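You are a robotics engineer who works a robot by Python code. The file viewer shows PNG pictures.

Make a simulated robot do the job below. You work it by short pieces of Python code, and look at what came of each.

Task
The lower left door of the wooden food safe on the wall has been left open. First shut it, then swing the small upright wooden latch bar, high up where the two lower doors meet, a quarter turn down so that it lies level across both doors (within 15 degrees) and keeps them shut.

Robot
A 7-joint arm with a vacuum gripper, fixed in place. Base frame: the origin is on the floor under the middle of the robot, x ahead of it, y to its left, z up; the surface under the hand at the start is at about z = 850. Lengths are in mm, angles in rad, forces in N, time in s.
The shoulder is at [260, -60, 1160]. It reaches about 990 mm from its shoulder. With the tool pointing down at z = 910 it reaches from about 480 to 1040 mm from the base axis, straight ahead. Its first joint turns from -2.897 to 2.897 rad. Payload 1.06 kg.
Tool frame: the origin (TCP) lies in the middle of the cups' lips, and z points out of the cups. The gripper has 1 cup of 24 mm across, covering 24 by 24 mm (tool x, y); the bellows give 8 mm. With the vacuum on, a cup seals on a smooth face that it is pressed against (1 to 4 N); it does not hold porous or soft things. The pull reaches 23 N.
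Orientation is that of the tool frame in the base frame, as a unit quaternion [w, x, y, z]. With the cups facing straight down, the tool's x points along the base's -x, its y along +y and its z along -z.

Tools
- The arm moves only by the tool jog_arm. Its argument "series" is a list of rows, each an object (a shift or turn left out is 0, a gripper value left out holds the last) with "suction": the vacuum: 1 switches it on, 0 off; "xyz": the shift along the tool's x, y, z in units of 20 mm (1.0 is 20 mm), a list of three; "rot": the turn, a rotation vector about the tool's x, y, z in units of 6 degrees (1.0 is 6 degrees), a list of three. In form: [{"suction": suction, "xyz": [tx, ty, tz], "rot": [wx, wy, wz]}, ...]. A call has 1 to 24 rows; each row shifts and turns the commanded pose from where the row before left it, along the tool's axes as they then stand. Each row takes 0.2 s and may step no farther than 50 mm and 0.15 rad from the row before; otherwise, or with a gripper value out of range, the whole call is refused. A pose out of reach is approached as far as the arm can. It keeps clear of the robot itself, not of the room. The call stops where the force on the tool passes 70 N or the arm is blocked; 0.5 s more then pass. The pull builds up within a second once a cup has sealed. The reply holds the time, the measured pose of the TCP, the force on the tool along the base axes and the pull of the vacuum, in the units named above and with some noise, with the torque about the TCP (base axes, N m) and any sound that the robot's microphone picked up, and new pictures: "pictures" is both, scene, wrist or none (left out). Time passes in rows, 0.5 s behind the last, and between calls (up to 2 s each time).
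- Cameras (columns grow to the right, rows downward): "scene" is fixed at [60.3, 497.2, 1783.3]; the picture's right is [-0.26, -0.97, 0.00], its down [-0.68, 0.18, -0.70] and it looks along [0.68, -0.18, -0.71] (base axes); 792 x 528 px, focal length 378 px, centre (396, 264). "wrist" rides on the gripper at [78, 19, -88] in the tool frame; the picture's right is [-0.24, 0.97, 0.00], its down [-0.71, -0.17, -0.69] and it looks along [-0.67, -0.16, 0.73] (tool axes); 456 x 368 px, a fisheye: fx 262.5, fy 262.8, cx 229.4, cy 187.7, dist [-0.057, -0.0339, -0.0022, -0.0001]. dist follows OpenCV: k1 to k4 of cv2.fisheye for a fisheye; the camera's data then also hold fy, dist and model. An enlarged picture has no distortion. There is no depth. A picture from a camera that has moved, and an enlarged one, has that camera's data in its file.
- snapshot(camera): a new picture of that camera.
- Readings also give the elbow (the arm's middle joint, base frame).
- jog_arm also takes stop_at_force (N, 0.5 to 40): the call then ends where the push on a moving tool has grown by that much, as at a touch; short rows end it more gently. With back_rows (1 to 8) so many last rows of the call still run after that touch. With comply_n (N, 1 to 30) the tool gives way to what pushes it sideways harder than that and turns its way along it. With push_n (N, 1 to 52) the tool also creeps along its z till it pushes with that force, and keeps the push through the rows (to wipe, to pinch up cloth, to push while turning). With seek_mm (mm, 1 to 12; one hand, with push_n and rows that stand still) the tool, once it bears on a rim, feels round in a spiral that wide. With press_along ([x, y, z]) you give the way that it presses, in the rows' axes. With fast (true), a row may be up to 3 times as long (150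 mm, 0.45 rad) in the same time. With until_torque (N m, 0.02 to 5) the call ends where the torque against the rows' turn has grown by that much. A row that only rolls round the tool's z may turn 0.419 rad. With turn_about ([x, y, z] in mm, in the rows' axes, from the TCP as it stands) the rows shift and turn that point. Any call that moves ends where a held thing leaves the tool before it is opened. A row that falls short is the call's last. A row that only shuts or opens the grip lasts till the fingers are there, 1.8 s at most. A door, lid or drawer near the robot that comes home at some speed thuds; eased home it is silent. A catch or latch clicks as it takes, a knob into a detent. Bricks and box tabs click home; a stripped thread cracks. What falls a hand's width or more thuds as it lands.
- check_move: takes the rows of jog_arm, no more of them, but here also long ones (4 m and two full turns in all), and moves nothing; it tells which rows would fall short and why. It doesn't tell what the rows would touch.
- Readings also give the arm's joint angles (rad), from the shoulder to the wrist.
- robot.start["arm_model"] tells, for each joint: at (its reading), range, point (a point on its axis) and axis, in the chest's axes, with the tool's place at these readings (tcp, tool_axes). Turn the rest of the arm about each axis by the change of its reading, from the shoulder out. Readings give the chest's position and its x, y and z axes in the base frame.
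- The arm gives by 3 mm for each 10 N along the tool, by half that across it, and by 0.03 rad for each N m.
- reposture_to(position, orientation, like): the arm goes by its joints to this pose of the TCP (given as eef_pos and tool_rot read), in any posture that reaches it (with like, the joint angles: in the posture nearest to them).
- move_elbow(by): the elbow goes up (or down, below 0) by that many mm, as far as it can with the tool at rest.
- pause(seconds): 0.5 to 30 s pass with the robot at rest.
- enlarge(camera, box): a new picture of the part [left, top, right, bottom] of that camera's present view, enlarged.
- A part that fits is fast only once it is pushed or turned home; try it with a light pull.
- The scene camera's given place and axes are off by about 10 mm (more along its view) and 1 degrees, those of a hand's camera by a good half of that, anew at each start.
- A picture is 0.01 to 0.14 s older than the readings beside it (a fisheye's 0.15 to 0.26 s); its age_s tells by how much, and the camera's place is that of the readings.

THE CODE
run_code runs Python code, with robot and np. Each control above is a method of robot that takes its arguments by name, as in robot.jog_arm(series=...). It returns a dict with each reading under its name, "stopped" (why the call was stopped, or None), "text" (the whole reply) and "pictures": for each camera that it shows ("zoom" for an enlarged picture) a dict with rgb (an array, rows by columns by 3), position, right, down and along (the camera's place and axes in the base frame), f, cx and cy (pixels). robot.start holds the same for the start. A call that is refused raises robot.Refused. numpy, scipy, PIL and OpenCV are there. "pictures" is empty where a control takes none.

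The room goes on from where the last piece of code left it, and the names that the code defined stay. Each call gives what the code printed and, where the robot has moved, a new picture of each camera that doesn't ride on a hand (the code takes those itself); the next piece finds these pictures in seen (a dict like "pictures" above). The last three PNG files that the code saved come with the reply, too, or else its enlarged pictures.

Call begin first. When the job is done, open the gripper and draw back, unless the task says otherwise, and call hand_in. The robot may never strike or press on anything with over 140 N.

Request:
begin()

```text
The code runs in /workdir/runs/start0.
t: 0.0
eef_pos: [672.7, -101.3, 1405.6]
tool_rot: [-0.001, 0.0, 1.0, 0.0]
force: [1.0, 0.2, -0.6]
torque: [0.02, -0.01, 0.01]
pull: 0.0
joint angles: [-0.047, 0.0, 0.021, 1.595, 0.0, 1.546, 0.068]
elbow: [301.6, -57.7, 1568.9]
chest position: [260.7, -0.7, 1160.6]
chest axes: [[1.0, 0.0, -0.001], [0.0, 1.0, 0.0002], [0.001, -0.0002, 1.0]]
at 0 s; pictures: scene
```

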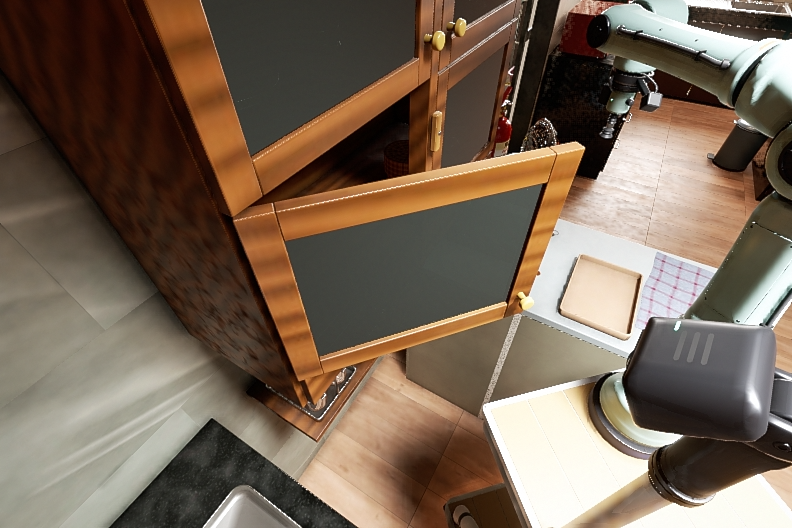

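```python
import json
from PIL import Image
def show(d,depth=0):
    for k,v in d.items():
        if isinstance(v,dict):
            print(' '*depth+k+':'); show(v,depth+2)
        elif isinstance(v,np.ndarray) and v.size>30: print(' '*depth+k, v.shape)
        else: print(' '*depth+k, v)
show(robot.start)
r=robot.snapshot(camera='wrist')
show(r)
Image.fromarray(r['pictures']['wrist']['rgb']).resize((912,736)).save('w.png')
Image.fromarray(robot.start['pictures']['scene']['rgb']).resize((1584,1056),Image.LANCZOS).save('s.png')
```

```text
stopped None
text t: 0.0
eef_pos: [672.7, -101.3, 1405.6]
tool_rot: [-0.001, 0.0, 1.0, 0.0]
force: [1.0, 0.2, -0.6]
torque: [0.02, -0.01, 0.01]
pull: 0.0
joint angles: [-0.047, 0.0, 0.021, 1.595, 0.0, 1.546, 0.068]
elbow: [301.6, -57.7, 1568.9]
chest position: [260.7, -0.7, 1160.6]
chest axes: [[1.0, 0.0, -0.001], [0.0, 1.0, 0.0002], [0.001, -0.0002, 1.0]]
t 0.0
eef_pos [672.7, -101.3, 1405.6]
tool_rot [-0.001, 0.0, 1.0, 0.0]
force [1.0, 0.2, -0.6]
torque [0.02, -0.01, 0.01]
pull 0.0
joint angles [-0.047, 0.0, 0.021, 1.595, 0.0, 1.546, 0.068]
elbow [301.6, -57.7, 1568.9]
chest position [260.7, -0.7, 1160.6]
chest axes [[1.0, 0.0, -0.001], [0.0, 1.0, 0.0002], [0.001, -0.0002, 1.0]]
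pictures:
  scene:
    position [  60.3  497.2 1783.3]
    right [-0.2599 -0.9656  0.    ]
    down [-0.6848  0.1843 -0.705 ]
    along [ 0.6808 -0.1832 -0.7092]
    f 378.1
    cx 396.0
    cy 264.0
    age_s 0.036
    rgb (528, 792, 3)
  wrist:
    position [ 592.   -81.1 1493.4]
    right [ 0.2338  0.9722 -0.0013]
    down [ 0.7099 -0.1698  0.6836]
    along [ 0.6644 -0.1607 -0.7299]
    f 262.5
    cx 229.4
    cy 187.7
    fy 262.8
    dist [-0.057  -0.0339 -0.0022 -0.0001]
    model fisheye
    age_s 0.219
    rgb (368, 456, 3)
arm_model:
  at [-0.04625, 0.00052, 0.02112, 1.59541, 0.0, 1.54584, 0.06754]
  range [[-2.86234, 2.86234], [-1.46608, 2.05949], [-2.56563, 2.56563], [0.03491, 2.56563], [-2.86234, 2.86234], [-2.00713, 2.00713], [-3.00197, 3.00197]]
  point [[-1.0, -59.8, -149.4], [-1.1, -59.7, 0.6], [-1.2, -59.7, 124.6], [38.1, -57.0, 414.0], [156.1, -49.0, 450.7], [409.3, -100.1, 444.7], [409.4, -100.2, 374.7]]
  axis [[0.001, -0.0002, -1.0], [-0.0463, 0.9989, -0.0003], [-0.0005, 0.0002, 1.0], [-0.0674, 0.9977, -0.0003], [0.9974, 0.0674, -0.0241], [-0.0674, 0.9977, -0.0003], [0.0009, -0.0003, -1.0]]
  slides [False, False, False, False, False, False, False]
  tcp [409.5, -100.2, 246.7]
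  tool_axes [[-1.0, 0.0, -0.0009], [0.0, 1.0, -0.0003], [0.0009, -0.0003, -1.0]]
stopped None
text taken
taken 
pictures:
  wrist:
    position [ 592.   -81.1 1493.4]
    right [ 0.2338  0.9722 -0.0013]
    down [ 0.7099 -0.1698  0.6836]
    along [ 0.6644 -0.1607 -0.7299]
    f 262.5
    cx 229.4
    cy 187.7
    fy 262.8
    dist [-0.057  -0.0339 -0.0022 -0.0001]
    model fisheye
    age_s 0.219
    rgb (368, 456, 3)
at 0 s; pictures: w.png, s.png
```

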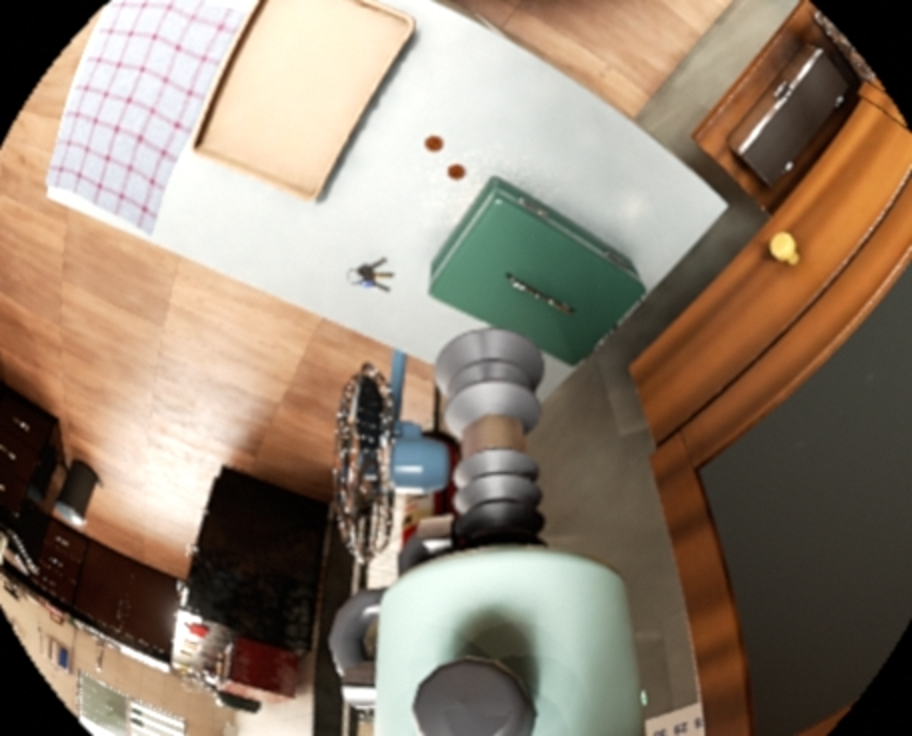

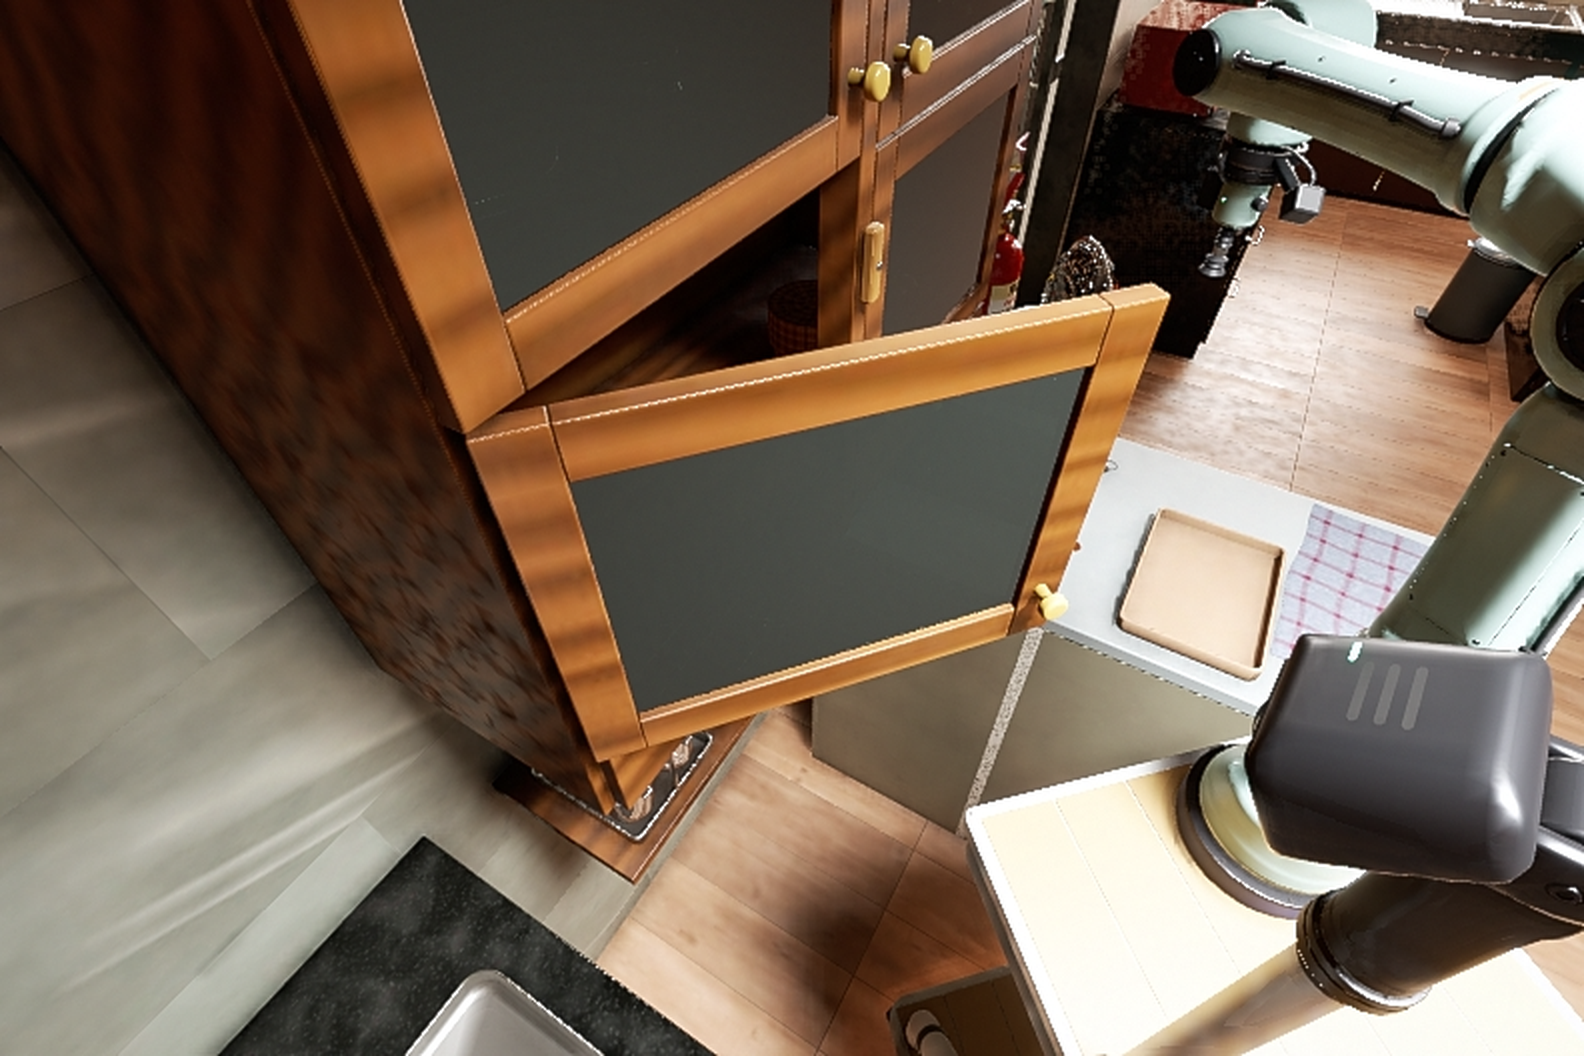

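```python
import cv2
from scipy.spatial.transform import Rotation as Rot
np.set_printoptions(precision=3,suppress=True,linewidth=150)
S0=robot.start['pictures']['scene']; W0=r['pictures']['wrist']
def ray(c,u,v):
    if c.get('model')=='fisheye':
        K=np.array([[c['f'],0,c['cx']],[0,c['fy'],c['cy']],[0,0,1.]])
        xd=(u-c['cx'])/c['f']; yd=(v-c['cy'])/c['fy']; td=np.hypot(xd,yd); th=td
        k=c['dist']
        for i in range(30):
            f=th*(1+k[0]*th**2+k[1]*th**4+k[2]*th**6+k[3]*th**8)-td
            df=1+3*k[0]*th**2+5*k[1]*th**4+7*k[2]*th**6+9*k[3]*th**8
            th-=f/df
        l=np.array([np.sin(th)*xd/td,np.sin(th)*yd/td,np.cos(th)])
    else:
        l=np.array([(u-c['cx'])/c['f'],(v-c['cy'])/c.get('fy',c['f']),1.])
    d=l[0]*np.array(c['right'])+l[1]*np.array(c['down'])+l[2]*np.array(c['along'])
    return np.array(c['position'],float),d/np.linalg.norm(d)
def proj(c,P):
    q=np.array(P,float)-np.array(c['position']); l=np.array([q@c['right'],q@c['down'],q@c['along']])
    if c.get('model')=='fisheye':
        rr=np.hypot(l[0],l[1]); th=np.arctan2(rr,l[2]); k=c['dist']
        td=th*(1+k[0]*th**2+k[1]*th**4+k[2]*th**6+k[3]*th**8)
        return np.array([c['cx']+c['f']*td*l[0]/rr,c['cy']+c['fy']*td*l[1]/rr])
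    return np.array([c['cx']+c['f']*l[0]/l[2],c['cy']+c.get('fy',c['f'])*l[1]/l[2]])
def tri(*rs):
    A=np.zeros((3,3));b=np.zeros(3)
    for o,d in rs:
        M=np.eye(3)-np.outer(d,d);A+=M;b+=M@o
    P=np.linalg.solve(A,b)
    return P,[float(np.linalg.norm(np.cross(P-o,d))) for o,d in rs]
def atz(rr,z):
    o,d=rr; return o+d*(z-o[2])/d[2]
def onplane(rr,p,n):
    o,d=rr; return o+d*((np.array(p)-o)@n)/(d@n)
z=robot.enlarge(camera='scene',box=[370,10,510,190]); Z1=z['pictures']['zoom']; show(Z1)
Image.fromarray(Z1['rgb']).save('a.png')
z=robot.enlarge(camera='scene',box=[460,120,620,340]); Z2=z['pictures']['zoom']
Image.fromarray(Z2['rgb']).save('b.png')
print(proj(S0,[672.7,-101.3,1405.6]))
```

```text
position [  60.3  497.2 1783.3]
right [-0.26  -0.966  0.   ]
down [-0.685  0.184 -0.705]
along [ 0.681 -0.183 -0.709]
f 1109.0
cx 266.9
cy 745.1
age_s 0.036
rgb (528, 792, 3)
[595.298 138.64 ]
at 0 s; pictures: a.png, b.png
```

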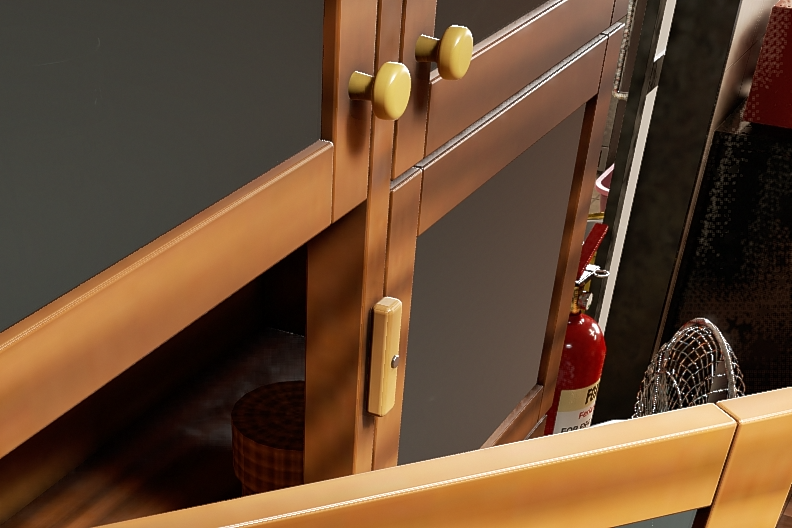

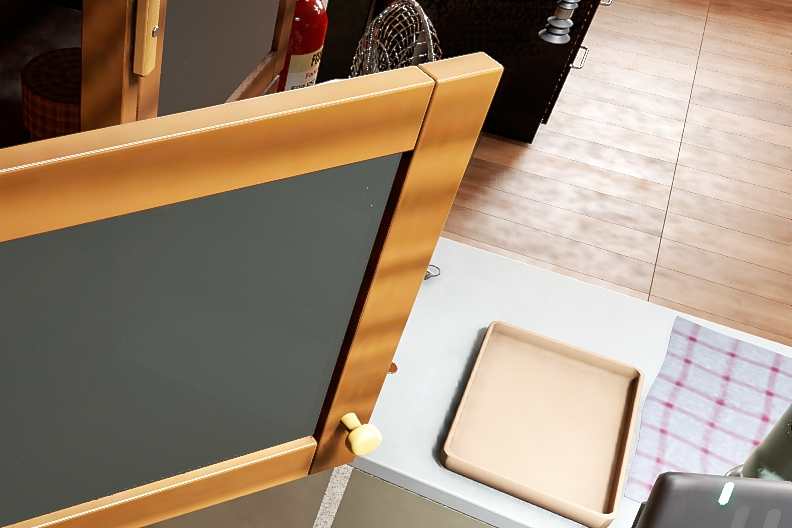

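```python
def Rm(q): return Rot.from_quat([q[1],q[2],q[3],q[0]]).as_matrix()
def Q(R):
    q=Rot.from_matrix(R).as_quat(); return [float(q[3]),float(q[0]),float(q[1]),float(q[2])]
def brief(r):
    print({k:r.get(k) for k in ['t','eef_pos','tool_rot','force','torque','pull','joint angles','elbow','stopped']})
    ex=[l for l in r['text'].split('\n') if not any(l.startswith(k) for k in ['t:','eef_pos','tool_rot','force:','torque','pull','joint angles','elbow','chest'])]
    if ex: print(ex)
def save(c,name,s=2):
    im=Image.fromarray(c['rgb']); im.resize((int(im.width*s),int(im.height*s)),Image.LANCZOS).save(name)
rows=[{'rot':[0,0,-1.4]}]*12
r=robot.jog_arm(series=rows,pictures='none'); brief(r)
W1=robot.snapshot(camera='wrist')['pictures']['wrist']; save(W1,'w.png'); show(W1)
```

```text
{'t': 3.5, 'eef_pos': [670.3, -100.2, 1404.5], 'tool_rot': [0.001, 0.77, -0.638, -0.001], 'force': [0.0, 0.1, 0.4], 'torque': [-0.01, -0.05, -0.03], 'pull': 0.0, 'joint angles': [-0.045, -0.003, 0.023, 1.597, -0.002, 1.548, -1.691], 'elbow': [300.0, -57.5, 1573.2], 'stopped': None}
["joints allow a turn about the tool's z of: [4.538, -1.222]"]
position [ 665.8 -180.  1495.3]
right [-0.999  0.048  0.002]
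down [0.036 0.728 0.684]
along [ 0.032  0.684 -0.729]
f 262.5
cx 229.4
cy 187.7
fy 262.8
dist [-0.057 -0.034 -0.002 -0.   ]
model fisheye
age_s 0.219
rgb (368, 456, 3)
at 4 s; pictures: scene, w.png
```

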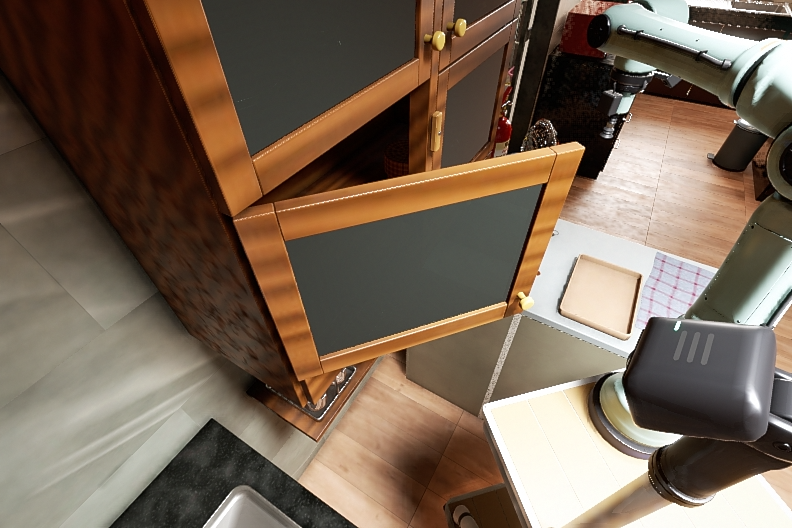

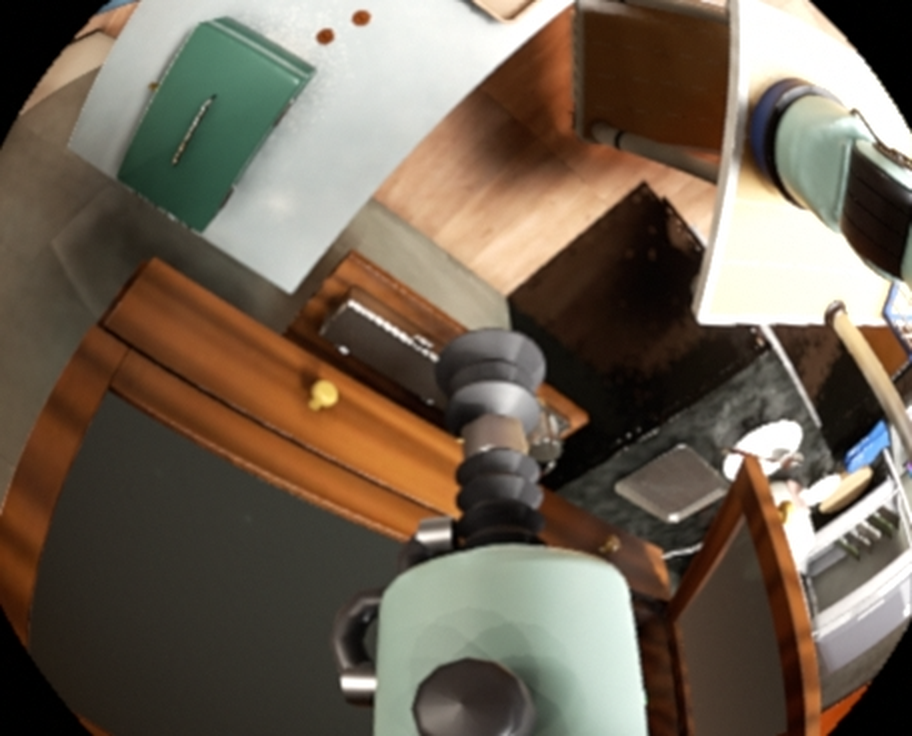

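```python
print('door bottom outer',tri(ray(S0,520,314),ray(W1,752/2,456/2)))
print('door bottom hinge',tri(ray(S0,298,380),ray(W1,668/2,605/2)))
print('knob door',tri(ray(S0,526,302),ray(W1,790/2,513/2)))
print('drawer knob',tri(ray(W0,783/2,247/2),ray(W1,323/2,392/2)))
print('cab bottom right',tri(ray(W0,630/2,370/2),ray(W1,155/2,258/2)))
print('right door bottom right',tri(ray(W0,652/2,455/2),ray(W1,98/2,325/2)))
print('right pane bottom right',tri(ray(W0,698/2,468/2),ray(W1,108/2,390/2)))
print('table corner',tri(ray(W0,727/2,206/2),ray(W1,291/2,293/2)))
for n,uv in dict(ht=(234,220),hb=(298,380),ot=(584,147),ob=(520,314),latch=(438,133),ctop=(431,77)).items():
    rr=ray(S0,*uv); print(n,rr[1])
z=robot.enlarge(camera='wrist',box=[300,200,456,368]); Z3=z['pictures']['zoom']; save(Z3,'a.png',2)
```

```text
door bottom outer (array([ 405.16 ,  175.871, 1238.648]), [2.4973270295815713, 2.4973270295817662])
door bottom hinge (array([ 377.847,  569.674, 1234.166]), [1.668174084669709, 1.6681740846696511])
knob door (array([ 380.456,  189.975, 1302.762]), [2.169479130219825, 2.1694791302198007])
drawer knob (array([ 798.23 ,  127.023, 1183.896]), [1.1884045721997905, 1.1884045721996679])
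cab bottom right (array([ 952.081,    2.687, 1131.083]), [1.2933534298197513, 1.2933534298199818])
right door bottom right (array([ 958.792,    0.317, 1231.302]), [1.0162450109631636, 1.0162450109634085])
right pane bottom right (array([ 937.314,   30.607, 1271.141]), [1.3396897424365661, 1.3396897424361165])
table corner (array([946.833, 245.204, 838.331]), [1.4943911158735874, 1.4943911158736194])
ht [ 0.797  0.191 -0.573]
hb [ 0.499  0.115 -0.859]
ot [ 0.659 -0.622 -0.424]
ob [ 0.476 -0.448 -0.757]
latch [ 0.836 -0.333 -0.437]
ctop [ 0.889 -0.325 -0.322]
at 4 s; pictures: a.png
```

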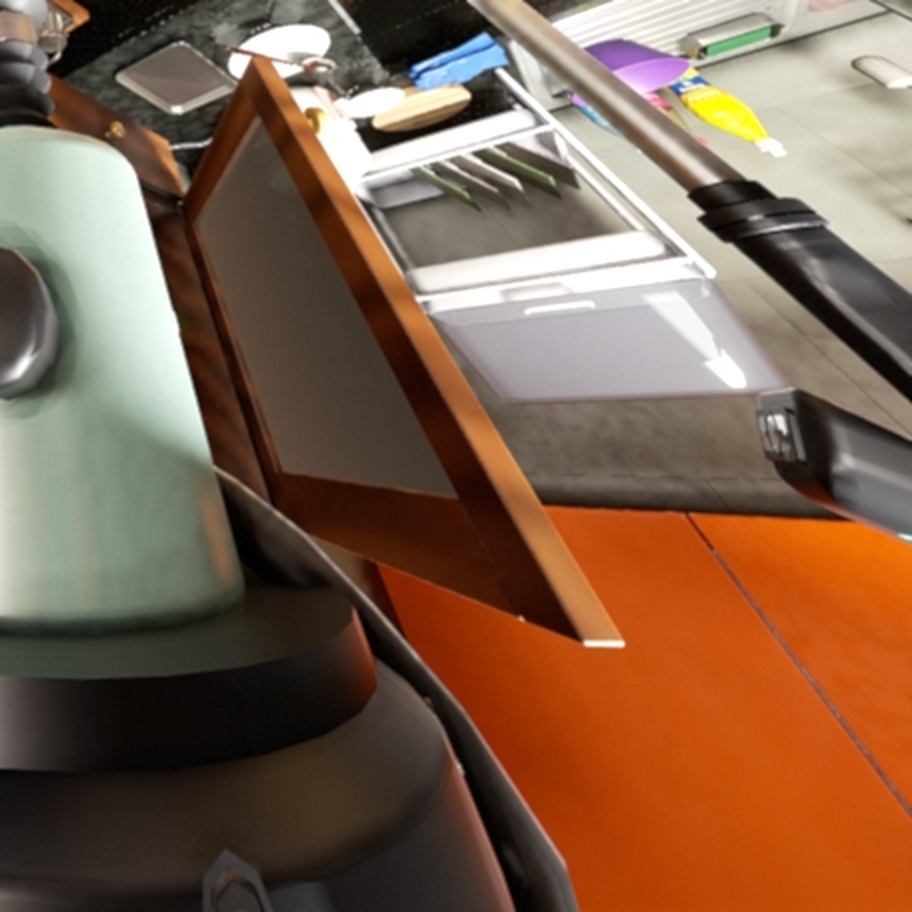

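```python
AM=robot.start['arm_model']; CH=np.array(robot.start['chest position']); CA=np.array(robot.start['chest axes']).T
q0=np.array(AM['at']); PT=np.array(AM['point'],float); AX=np.array(AM['axis'],float); AX/=np.linalg.norm(AX,axis=1)[:,None]
RNG=np.array(AM['range'])
def fk(q):
    R=np.eye(3);t=np.zeros(3);pts=[]
    for i in range(7):
        pts.append(R@PT[i]+t)
        Ri=Rot.from_rotvec(AX[i]*(q[i]-q0[i])).as_matrix()
        t=t+R@(PT[i]-Ri@PT[i]); R=R@Ri
    p=R@np.array(AM['tcp'])+t; Rt=R@np.array(AM['tool_axes']).T
    return CA@p+CH, CA@Rt, [CA@x+CH for x in pts]
p,R,pts=fk(r['joint angles']); print(p,Q(R),np.array(pts))
print(Z3['f'],Z3['cx'],Z3['cy'],Z3['rgb'].shape,Z3['along'])
for uv in [(762,395),(770,460),(912,540),(700,200),(760,220),(480,5)]:
    rr=ray(Z3,uv[0]/2,uv[1]/2); print(uv,rr[1],[ (rr[0]+rr[1]*t).round() for t in (500,600,700)])
    print('   ',[proj(S0,rr[0]+rr[1]*t).round() for t in (500,550,600,650,700,750,800)])
rows=[{'rot':[0,0,-1.4]}]*7
r=robot.jog_arm(series=rows,pictures='none'); brief(r)
W2=robot.snapshot(camera='wrist')['pictures']['wrist']; save(W2,'w.png')
```

```text
[ 668.925 -101.232 1407.859] [0.0009040164449526969, 0.7704885777345328, -0.6374528556031758, 0.0006254744124377154] [[ 259.551  -60.47  1011.189]
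 [ 259.601  -60.4   1161.189]
 [ 259.189  -60.445 1285.189]
 [ 297.759  -57.824 1574.688]
 [ 415.719  -49.759 1611.499]
 [ 668.96  -100.697 1605.858]
 [ 668.984 -100.93  1535.858]]
217.5 -10.7 -10.7 (456, 456, 3) [ 0.032  0.684 -0.729]
(762, 395) [-0.763  0.646 -0.032] [array([ 284.,  143., 1480.]), array([ 208.,  208., 1476.]), array([ 132.,  272., 1473.])]
    [array([644., 260.]), array([643., 291.]), array([642., 327.]), array([640., 369.]), array([638., 420.]), array([636., 482.]), array([634., 560.])]
(770, 460) [-0.742  0.67   0.013] [array([ 295.,  155., 1502.]), array([ 221.,  222., 1503.]), array([ 146.,  289., 1504.])]
    [array([637., 241.]), array([635., 270.]), array([632., 303.]), array([629., 343.]), array([625., 391.]), array([620., 452.]), array([614., 529.])]
(912, 540) [-0.766  0.64   0.058] [array([ 283.,  140., 1524.]), array([ 206.,  204., 1530.]), array([ 130.,  268., 1536.])]
    [array([667., 230.]), array([670., 258.]), array([674., 292.]), array([680., 333.]), array([686., 385.]), array([694., 452.]), array([706., 542.])]
(700, 200) [-0.802  0.566 -0.189] [array([ 265.,  103., 1401.]), array([ 184.,  160., 1382.]), array([ 104.,  216., 1363.])]
    [array([652., 309.]), array([653., 344.]), array([653., 383.]), array([654., 427.]), array([655., 478.]), array([656., 535.]), array([656., 602.])]
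(760, 220) [-0.818  0.551 -0.163] [array([ 257.,   96., 1414.]), array([ 175.,  151., 1398.]), array([  93.,  206., 1381.])]
    [array([667., 306.]), array([670., 342.]), array([674., 382.]), array([677., 428.]), array([682., 481.]), array([687., 543.]), array([693., 616.])]
(480, 5) [-0.732  0.513 -0.449] [array([ 300.,   76., 1271.]), array([ 227.,  128., 1226.]), array([ 154.,  179., 1181.])]
    [array([611., 339.]), array([607., 370.]), array([602., 402.]), array([596., 436.]), array([591., 472.]), array([585., 510.]), array([579., 549.])]
{'t': 5.3, 'eef_pos': [670.5, -100.7, 1404.4], 'tool_rot': [0.001, 0.984, -0.176, 0.0], 'force': [0.3, 0.7, 0.2], 'torque': [0.04, 0.01, 0.02], 'pull': 0.1, 'joint angles': [-0.047, -0.003, 0.023, 1.597, -0.002, 1.548, -2.721], 'elbow': [300.0, -57.5, 1573.2], 'stopped': None}
["joints allow a turn about the tool's z of: [5.585, -0.175]"]
at 5 s; pictures: scene, w.png
```

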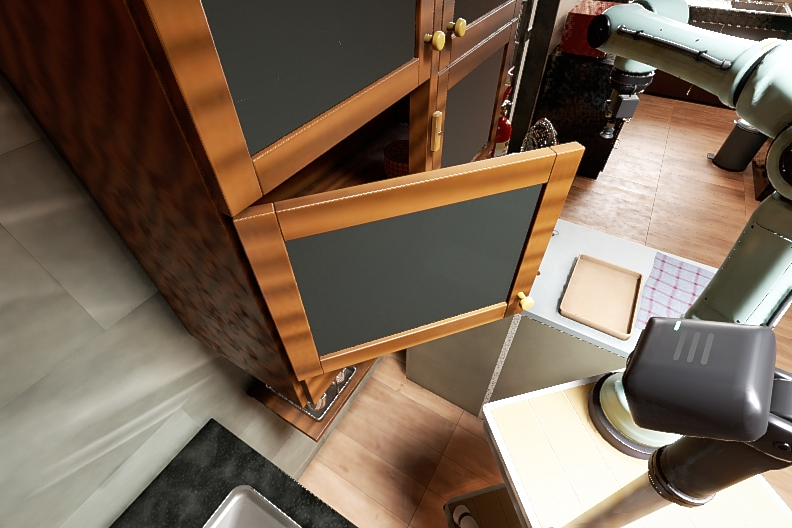

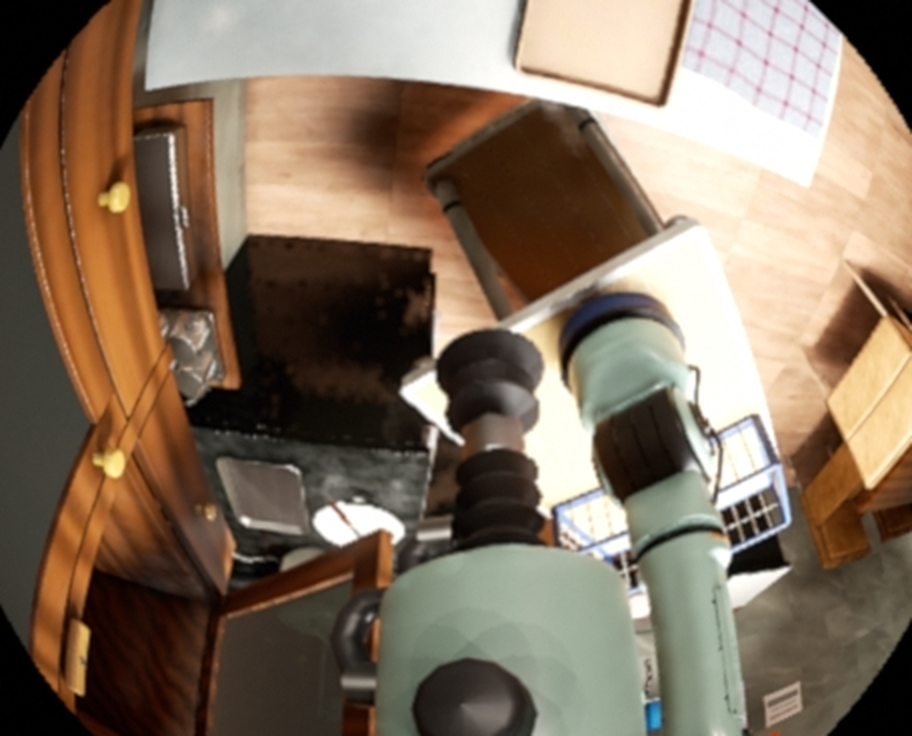

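```python
print('door bottom outer',tri(ray(S0,520,314),ray(W1,752/2,456/2),ray(W2,390/2,532/2)))
print('door bottom outer W only',tri(ray(W1,752/2,456/2),ray(W2,390/2,532/2)))
print('door top outer',tri(ray(S0,585,147),ray(Z3,623/2,645/2)))
print('hinge bottom',tri(ray(S0,298,380),ray(W2,218/2,598/2)))
print('latch bottom',tri(ray(Z1,383,415),ray(W2,82/2,622/2)))
print('latch top',tri(ray(Z1,393,302),ray(W2,80/2,696/2)))
print('drawer knob',tri(ray(W0,783/2,247/2),ray(W1,323/2,392/2),ray(W2,118/2,197/2)))
print('mast foot', [atz(ray(W1,835/2,312/2),z) for z in (900,950,1000)])
print('table corner',tri(ray(S0,483,405),ray(W1,697/2,320/2),ray(W2,402/2,385/2)))
from scipy.optimize import least_squares
def toolR(az,pitch,roll=0):
    az,pitch,roll=np.radians([az,pitch,roll])
    z=np.array([np.cos(az)*np.cos(pitch),np.sin(az)*np.cos(pitch),-np.sin(pitch)])
    y=np.array([-np.sin(az),np.cos(az),0]); x=np.cross(y,z)
    return np.column_stack([x,y,z])@Rot.from_rotvec([0,0,roll]).as_matrix()
def ik(p,R,qi,w=0.02):
    def f(q):
        pp,RR,_=fk(q)
        return np.r_[(pp-p)/100,Rot.from_matrix(RR@R.T).as_rotvec()*3,w*(q-qi)]
    s=least_squares(f,np.clip(qi,RNG[:,0]+.01,RNG[:,1]-.01),bounds=(RNG[:,0],RNG[:,1]))
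    return s.x,np.linalg.norm(s.fun[:6])
rg=np.random.default_rng(0)
for p,R in [((340,185,1480),toolR(35,25)),((600,260,1477),toolR(45.5,0))]:
    print(p)
    for i in range(16):
        qi=rg.uniform(RNG[:,0],RNG[:,1])*0.7
        q,e=ik(np.array(p),R,qi,0.005)
        if e<0.02: print(q.round(2),fk(q)[2][3].round(),fk(q)[2][5].round())
```

```text
door bottom outer (array([ 402.975,  171.135, 1238.099]), [2.805220710759832, 7.323374052479354, 9.648173676338713])
door bottom outer W only (array([ 454.552,  111.709, 1283.305]), [2.3614381736504844, 2.3614381736506043])
door top outer (array([ 414.084,  160.247, 1554.232]), [1.4046573643511302, 1.40465736435125])
hinge bottom (array([ 362.246,  561.777, 1243.635]), [12.251562702195859, 12.25156270219575])
latch bottom (array([ 640.226,  265.147, 1439.236]), [5.664756454664521, 5.664756454664863])
latch top (array([ 633.767,  268.322, 1511.767]), [5.876264060184884, 5.876264060185588])
drawer knob (array([ 789.38 ,  115.653, 1197.165]), [2.898237468193943, 3.4828226333357417, 2.8056041453586857])
mast foot [array([ 16.889, 256.911, 900.   ]), array([ 71.392, 220.214, 950.   ]), array([ 125.895,  183.517, 1000.   ])]
table corner (array([362.041, 213.146, 974.561]), [4.646428728687327, 7.511535950889605, 11.742951425374304])
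(340, 185, 1480)
[ 0.66 -1.32  0.27  2.01  1.19  1.51 -0.56] [ -42.  189. 1301.] [ 193.   82. 1564.]
[-1.61 -0.67  0.27  2.35 -0.98  1.17  1.52] [ 257. -289. 1508.] [ 193.   82. 1564.]
[-0.54 -0.93  0.63  2.22 -0.1   0.72  0.66] [ -20. -199. 1435.] [ 193.   82. 1564.]
[-0.4  -0.98  0.63  2.18  0.1   0.73  0.46] [ -49. -164. 1419.] [ 193.   82. 1564.]
[-0.02 -1.12  0.56  2.08  0.62  0.9  -0.05] [ -98.  -46. 1372.] [ 193.   82. 1564.]
[ 1.15 -1.4  -0.07  2.37 -1.9  -2.01  2.06] [  94.  305. 1270.] [ 193.   82. 1564.]
[-1.04 -0.75  0.21  2.09  2.55 -0.89 -2.33] [ 125. -275. 1490.] [ 193.   82. 1564.]
[-1.56 -0.65  0.08  2.04  2.2  -1.17 -2.  ] [ 253. -279. 1514.] [ 193.   82. 1564.]
[-1.17 -0.74  0.45  2.33 -0.77  0.93  1.31] [ 145. -287. 1490.] [ 193.   82. 1564.]
[ 1.05 -1.4  -0.03  2.37 -1.92 -1.9   2.09] [  60.  287. 1270.] [ 193.   82. 1564.]
[ 0.92 -1.36  0.14  2.    1.33  1.77 -0.65] [  25.  258. 1288.] [ 193.   82. 1564.]
[ 0.24 -1.21  0.46  2.04  0.88  1.11 -0.31] [ -99.   45. 1341.] [ 193.   82. 1564.]
(600, 260, 1477)
[ 0.41 -0.55  0.91  2.35 -0.57 -0.66  0.92] [  93.   46. 1526.] [ 461.  119. 1477.]
[-1.39 -0.37 -0.37  2.09  0.88 -0.33 -0.99] [ 253. -175. 1560.] [ 461.  119. 1477.]
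[ 0.7  -0.69  0.78  2.07  2.    0.83 -1.53] [  94.  115. 1499.] [ 461.  119. 1477.]
[ 0.41 -0.51  0.69  2.07  2.    0.62 -1.71] [ 108.   33. 1536.] [ 461.  119. 1477.]
[ 0.58 -0.65  0.96  2.36 -0.66 -0.78  1.09] [  84.   93. 1504.] [ 461.  119. 1477.]
[-0.85 -0.32  0.08  2.16  0.46 -0.3  -0.41] [ 197. -127. 1566.] [ 461.  119. 1477.]
[ 0.38 -0.53  0.9   2.35 -0.55 -0.64  0.89] [  95.   38. 1529.] [ 461.  119. 1477.]
[ 0.81 -0.82  0.99  2.38 -0.75 -0.98  1.31] [  85.  169. 1460.] [ 461.  119. 1477.]
[ 1.42  0.45  2.54  2.07  1.05 -0.42 -1.28] [ 305. -208. 1547.] [ 461.  119. 1477.]
[-0.6  -0.32  0.28  2.2   0.24 -0.33 -0.14] [ 176. -105. 1565.] [ 461.  119. 1477.]
[ 0.01 -0.4   0.72  2.3  -0.28 -0.47  0.51] [ 125.  -33. 1553.] [ 461.  119. 1477.]
[-0.27 -0.35  0.53  2.26 -0.05 -0.39  0.22] [ 148.  -71. 1561.] [ 461.  119. 1477.]
[-0.05 -0.39  0.68  2.29 -0.24 -0.45  0.46] [ 129.  -41. 1555.] [ 461.  119. 1477.]
[-1.98 -0.61 -0.97  2.34 -2.63  0.61  2.2 ] [ 378. -249. 1512.] [ 461.  119. 1477.]
[-0.43 -0.33  0.42  2.23  0.09 -0.35  0.05] [ 161.  -88. 1564.] [ 461.  119. 1477.]
at 5 s; pictures: none, as the robot has not moved
```

```python
LOG=[]
def cur(): return np.array(r['eef_pos'],float),Rm(r['tool_rot'])
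def mkrows(way,p0,R0,step=30,rstep=0.12):
    rows=[]
    for p1,R1 in way:
        p1=np.array(p1,float); rv=Rot.from_matrix(R1@R0.T).as_rotvec()
        n=int(max(1,np.ceil(np.linalg.norm(p1-p0)/step),np.ceil(np.linalg.norm(rv)/rstep)))
        Rp=R0
        for i in range(1,n+1):
            Ri=Rot.from_rotvec(rv*i/n).as_matrix()@R0
            rows.append({'xyz':[float(x) for x in Rp.T@(p1-p0)/n/20],'rot':[float(x) for x in Rot.from_matrix(Rp.T@Ri).as_rotvec()/np.radians(6)]})
            Rp=Ri
        p0,R0=p1,R1
    return rows
def go(way,step=30,rstep=0.12,check=False,quiet=False,**kw):
    global r
    rows=mkrows(way,*cur(),step,rstep)
    if check:
        print(len(rows),robot.check_move(series=rows[:24])['text']); return
    for i in range(0,len(rows),24):
        r=robot.jog_arm(series=rows[i:i+24],pictures='none',**kw)
        if not quiet: brief(r)
        if r['stopped']: break
    return r
def snap():
    w=robot.snapshot(camera='wrist')['pictures']['wrist']; s=robot.snapshot(camera='scene')['pictures']['scene']
    LOG.append(dict(w=w,s=s,r=r)); print('log',len(LOG)-1); return w,s
r=robot.jog_arm(series=[{'rot':[0,0,3.0]}]*7,pictures='none'); brief(r)
go([((500,-10,1470),toolR(35,25))],check=True)
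```

```text
{'t': 7.2, 'eef_pos': [670.1, -100.0, 1404.5], 'tool_rot': [0.001, -0.289, 0.957, 0.002], 'force': [-0.1, -0.4, -0.8], 'torque': [0.0, 0.0, 0.0], 'pull': 0.0, 'joint angles': [-0.042, -0.003, 0.026, 1.597, 0.003, 1.548, -0.518], 'elbow': [300.0, -57.5, 1573.2], 'stopped': None}
["joints allow a turn about the tool's z of: [3.491, -2.443]"]
10 every row is in reach
at 7 s; pictures: scene
```

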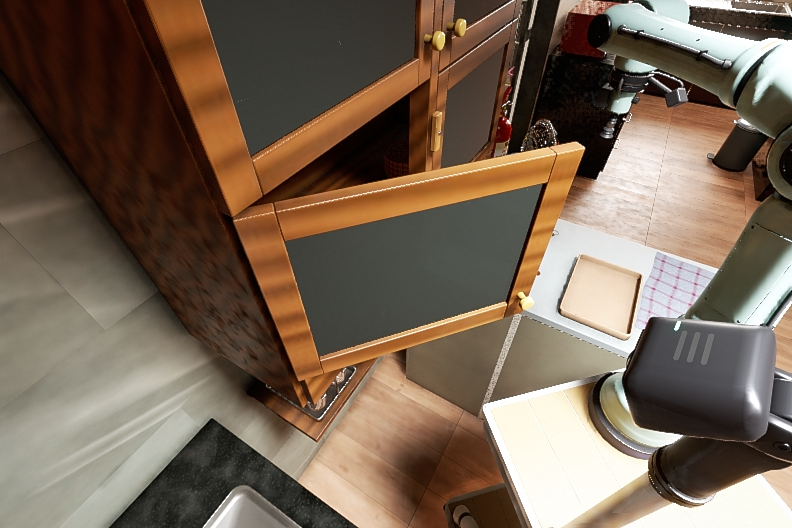

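```python
w,s=snap()
go([((500,-10,1470),toolR(35,25))],step=20,rstep=0.08)
w,s=snap(); save(w,'w.png')
```

```text
log 0
{'t': 10.8, 'eef_pos': [499.4, -10.2, 1470.9], 'tool_rot': [0.509, -0.254, 0.807, 0.16], 'force': [0.3, 0.8, 0.3], 'torque': [-0.03, -0.01, 0.02], 'pull': 0.0, 'joint angles': [-0.136, -0.806, -0.023, 2.15, 0.602, 0.827, -0.679], 'elbow': [-7.0, -95.9, 1475.7], 'stopped': None}
["joints allow a turn about the tool's z of: [3.491, -4.014]"]
log 1
at 11 s; pictures: scene, w.png
```

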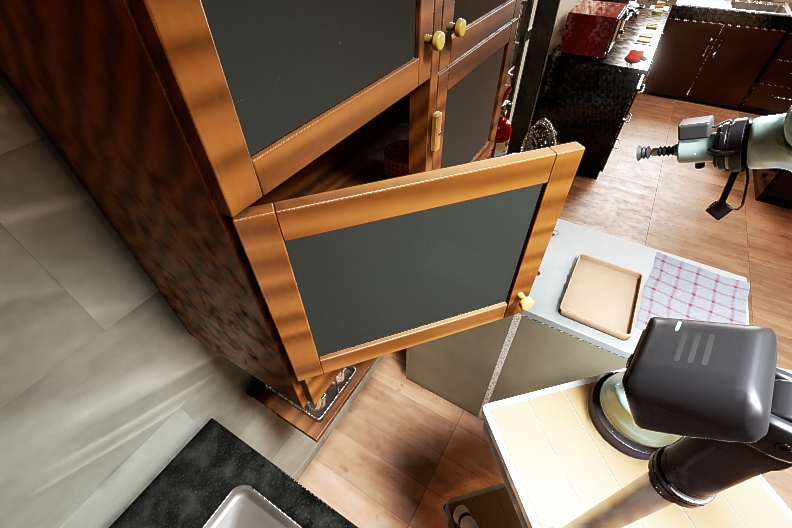

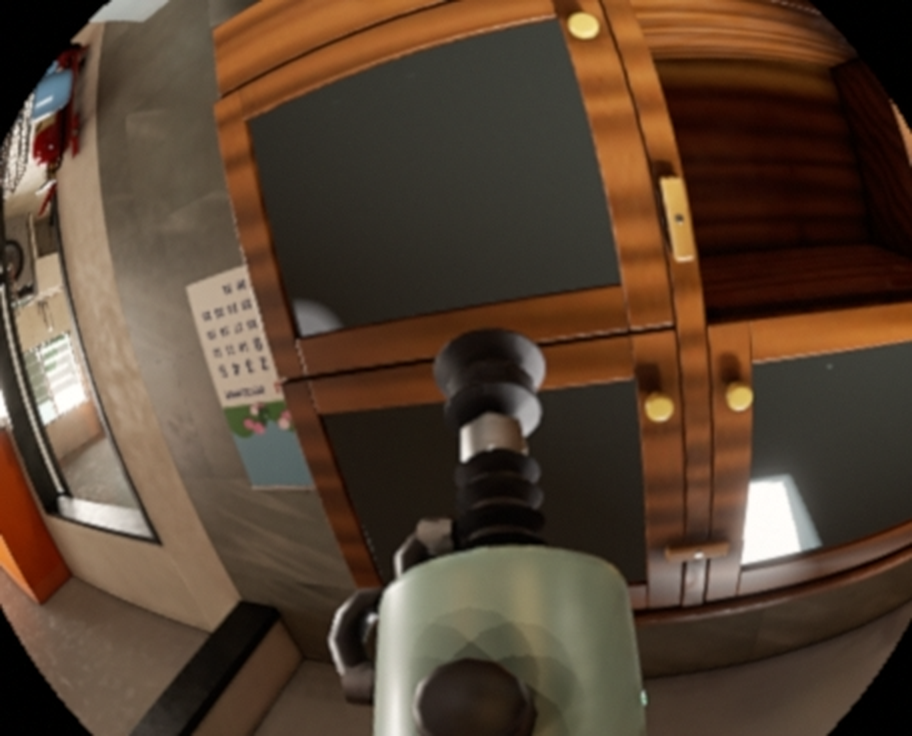

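```python
z=robot.enlarge(camera='wrist',box=[290,60,390,160]); ZL1=z['pictures']['zoom']; save(ZL1,'a.png',2)
go([((390,60,1470),toolR(40,25))],step=20,rstep=0.08)
w,s=snap(); save(w,'w.png')
```

```text
{'t': 12.7, 'eef_pos': [391.0, 58.5, 1469.2], 'tool_rot': [0.508, -0.29, 0.79, 0.184], 'force': [-0.5, -0.2, -0.1], 'torque': [0.02, 0.0, -0.03], 'pull': 0.0, 'joint angles': [-0.087, -1.065, 0.173, 2.196, 0.674, 0.965, -0.513], 'elbow': [-82.4, -83.6, 1394.2], 'stopped': None}
["joints allow a turn about the tool's z of: [3.316, -4.363]"]
log 2
at 13 s; pictures: scene, a.png, w.png
```

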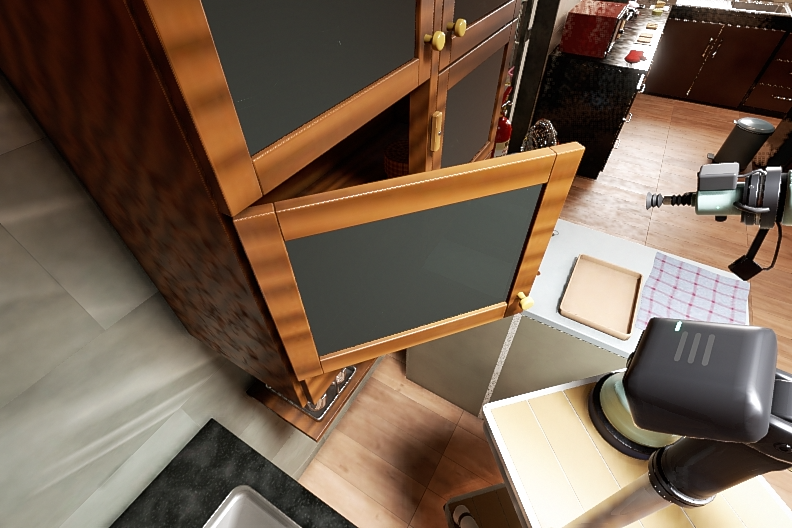

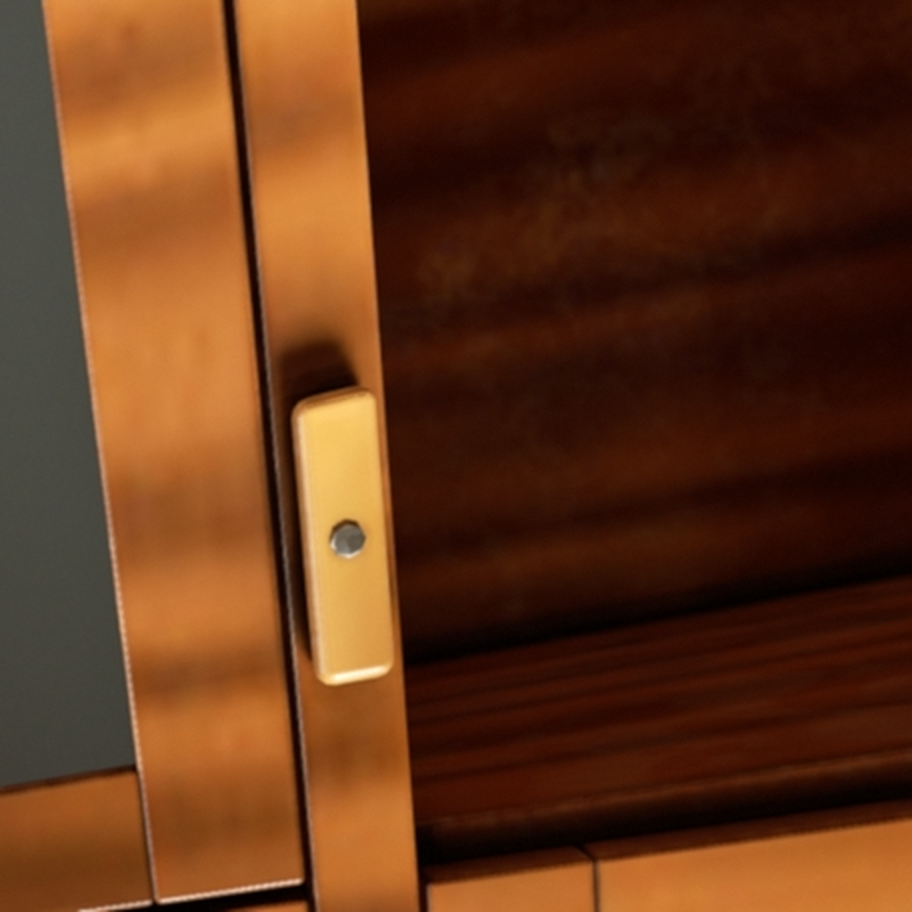

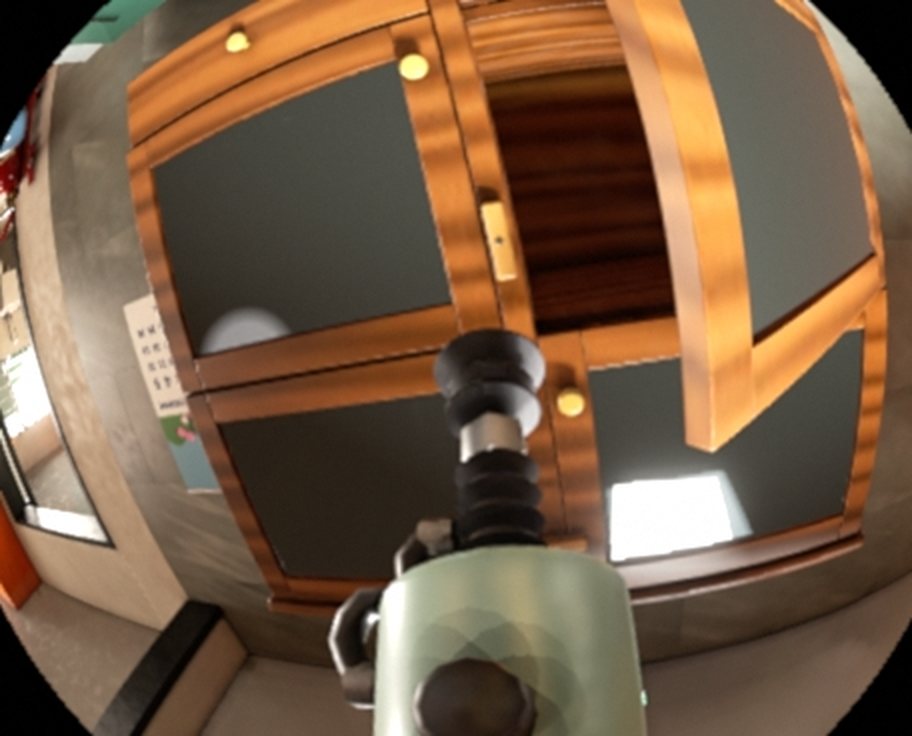

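```python
L1=LOG[1]['w'];L2=LOG[2]['w']
TR={id(W0):Rm(robot.start['tool_rot'])}
def camfix(c,x):
    c2=dict(c); B=np.column_stack([c['right'],c['down'],c['along']])
    isS=np.linalg.norm(np.array(c['position'])-np.array(S0['position']))<1
    e=x[:6] if isS else x[6:12]
    B2=B@Rot.from_rotvec(e[:3]).as_matrix()
    c2['right'],c2['down'],c2['along']=B2.T; c2['position']=np.array(c['position'])+B@e[3:]
    return c2
h=lambda a,b:(a/2,b/2)
OBS={'screw':[(Z1,(395,360)),(ZL1,h(347,539)),(L2,h(499,240))],
'dtop_o':[(Z2,(503,67)),(L2,h(713,452)),(Z3,h(623,645))],
'dtop_i':[(Z2,(484,52)),(L2,h(686,443)),(Z3,h(585,643))],
'kUL':[(Z1,(397,91)),(L1,h(740,398)),(L2,h(571,404))],
'kUR':[(Z1,(460,53)),(L1,h(659,409))],
'kLR':[(L1,h(583,25)),(L2,h(413,67)),(W2,h(119,464))],
'kDr':[(W0,h(783,244)),(W1,h(325,390)),(W2,h(121,197)),(L2,h(236,42))],
'paneBR':[(W0,h(698,468)),(W1,h(108,390)),(L1,h(246,121)),(L2,h(152,169))],
'paneTL':[(Z1,(418,234)),(L1,h(622,285)),(L2,h(452,303))],
'dbot_o':[(Z2,(354,462)),(W1,h(752,456)),(W2,h(390,532))],
'dpane':[(Z2,(415,151)),(L2,h(753,347))],
'ULcorner':[(Z1,(366,199)),(L1,h(707,324)),(L2,h(538,333))],
'hingetop':[(S0,(234,219)),(L2,h(885,287))],
'RDtopL':[(Z1,(392,186)),(ZL1,h(302,882)),(L1,h(675,325))],
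'cabBR':[(W0,h(630,370)),(W1,h(155,258)),(L1,h(214,33)),(L2,h(127,87))],
}
FIX=[(S0,(607,137),robot.start['eef_pos']),(S0,(638,153),LOG[1]['r']['eef_pos']),(S0,(647,200),LOG[2]['r']['eef_pos']),
 (L2,h(490,372),LOG[2]['r']['eef_pos'])]
def BA():
    names=list(OBS); P0=[tri(*[ray(c,*uv) for c,uv in OBS[n]])[0] for n in names]
    def f(x):
        res=[x[:3]/0.017,x[3:6]/10,x[6:9]/0.012,x[9:12]/6]
        for i,n in enumerate(names):
            for c,uv in OBS[n]:
                o,d=ray(camfix(c,x),*uv); v=x[12+3*i:15+3*i]-o
                res.append(np.cross(v/np.linalg.norm(v),d)/0.005)
        for c,uv,P in FIX:
            o,d=ray(camfix(c,x),*uv); v=np.array(P)-o; res.append(np.cross(v/np.linalg.norm(v),d)/(0.005 if np.linalg.norm(v)>200 else 0.02))
        return np.concatenate(res)
    s=least_squares(f,np.r_[np.zeros(12),np.ravel(P0)],loss='soft_l1',x_scale='jac')
    x=s.x; print(x[:12],s.cost)
    P={n:x[12+3*i:15+3*i] for i,n in enumerate(names)}
    for n in names: print(n,P[n].round(1),np.round(tri(*[ray(camfix(c,x),*uv) for c,uv in OBS[n]])[1],1))
    return x[:12],P
X,P=BA()
```

```text
[-0.016 -0.011 -0.014 -5.963 -1.302 -2.163  0.003 -0.     0.015 -6.85  -1.348 -1.289] 17.73701374537422
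screw [ 653.7  275.8 1464.3] [1.4 0.5 1.4]
dtop_o [ 405.6  185.8 1558.8] [0.6 0.4 0.8]
dtop_i [ 421.9  185.8 1557.9] [0.3 0.7 1. ]
kUL [ 623.7  297.4 1621.1] [0.8 0.5 0.5]
kUR [ 677.7  244.3 1620.7] [0.7 0.7]
kLR [ 662.9  235.4 1295.4] [3.  2.6 0.9]
kDr [ 797.6  124.1 1181.1] [1.8 5.4 4.5 0.7]
paneBR [ 943.8   24.4 1266.7] [1.9 3.1 3.2 0.9]
paneTL [ 706.7  247.9 1514.9] [1.9 0.4 1.5]
dbot_o [ 405.1  180.  1233.3] [1.3 7.5 7.6]
dpane [ 400.5  224.  1518.5] [0.1 0.1]
ULcorner [ 656.7  299.7 1558.3] [1.3 0.9 2.2]
hingetop [ 366.5  582.9 1560. ] [1.1 1.1]
RDtopL [ 678.   277.  1555.7] [1.  0.9 0.8]
cabBR [ 959.6   -1.5 1123.5] [0.5 1.  1.5 0.8]
at 13 s; pictures: none, as the robot has not moved
```

```python
go([((360,120,1420),toolR(37,22)),((358,205,1400),toolR(35,20))],step=12,rstep=0.08,stop_at_force=8)
w,s=snap(); save(w,'w.png')
```

```text
{'t': 20.5, 'eef_pos': [357.4, 205.6, 1399.6], 'tool_rot': [0.546, -0.247, 0.782, 0.174], 'force': [0.3, 0.4, -0.2], 'torque': [-0.01, -0.03, 0.04], 'pull': 0.0, 'joint angles': [0.122, -1.264, 0.634, 2.276, 0.96, 0.784, -0.293], 'elbow': [-119.0, 10.7, 1317.0], 'stopped': None}
["joints allow a turn about the tool's z of: [0.873, -4.363]"]
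log 3
at 21 s; pictures: scene, w.png
```

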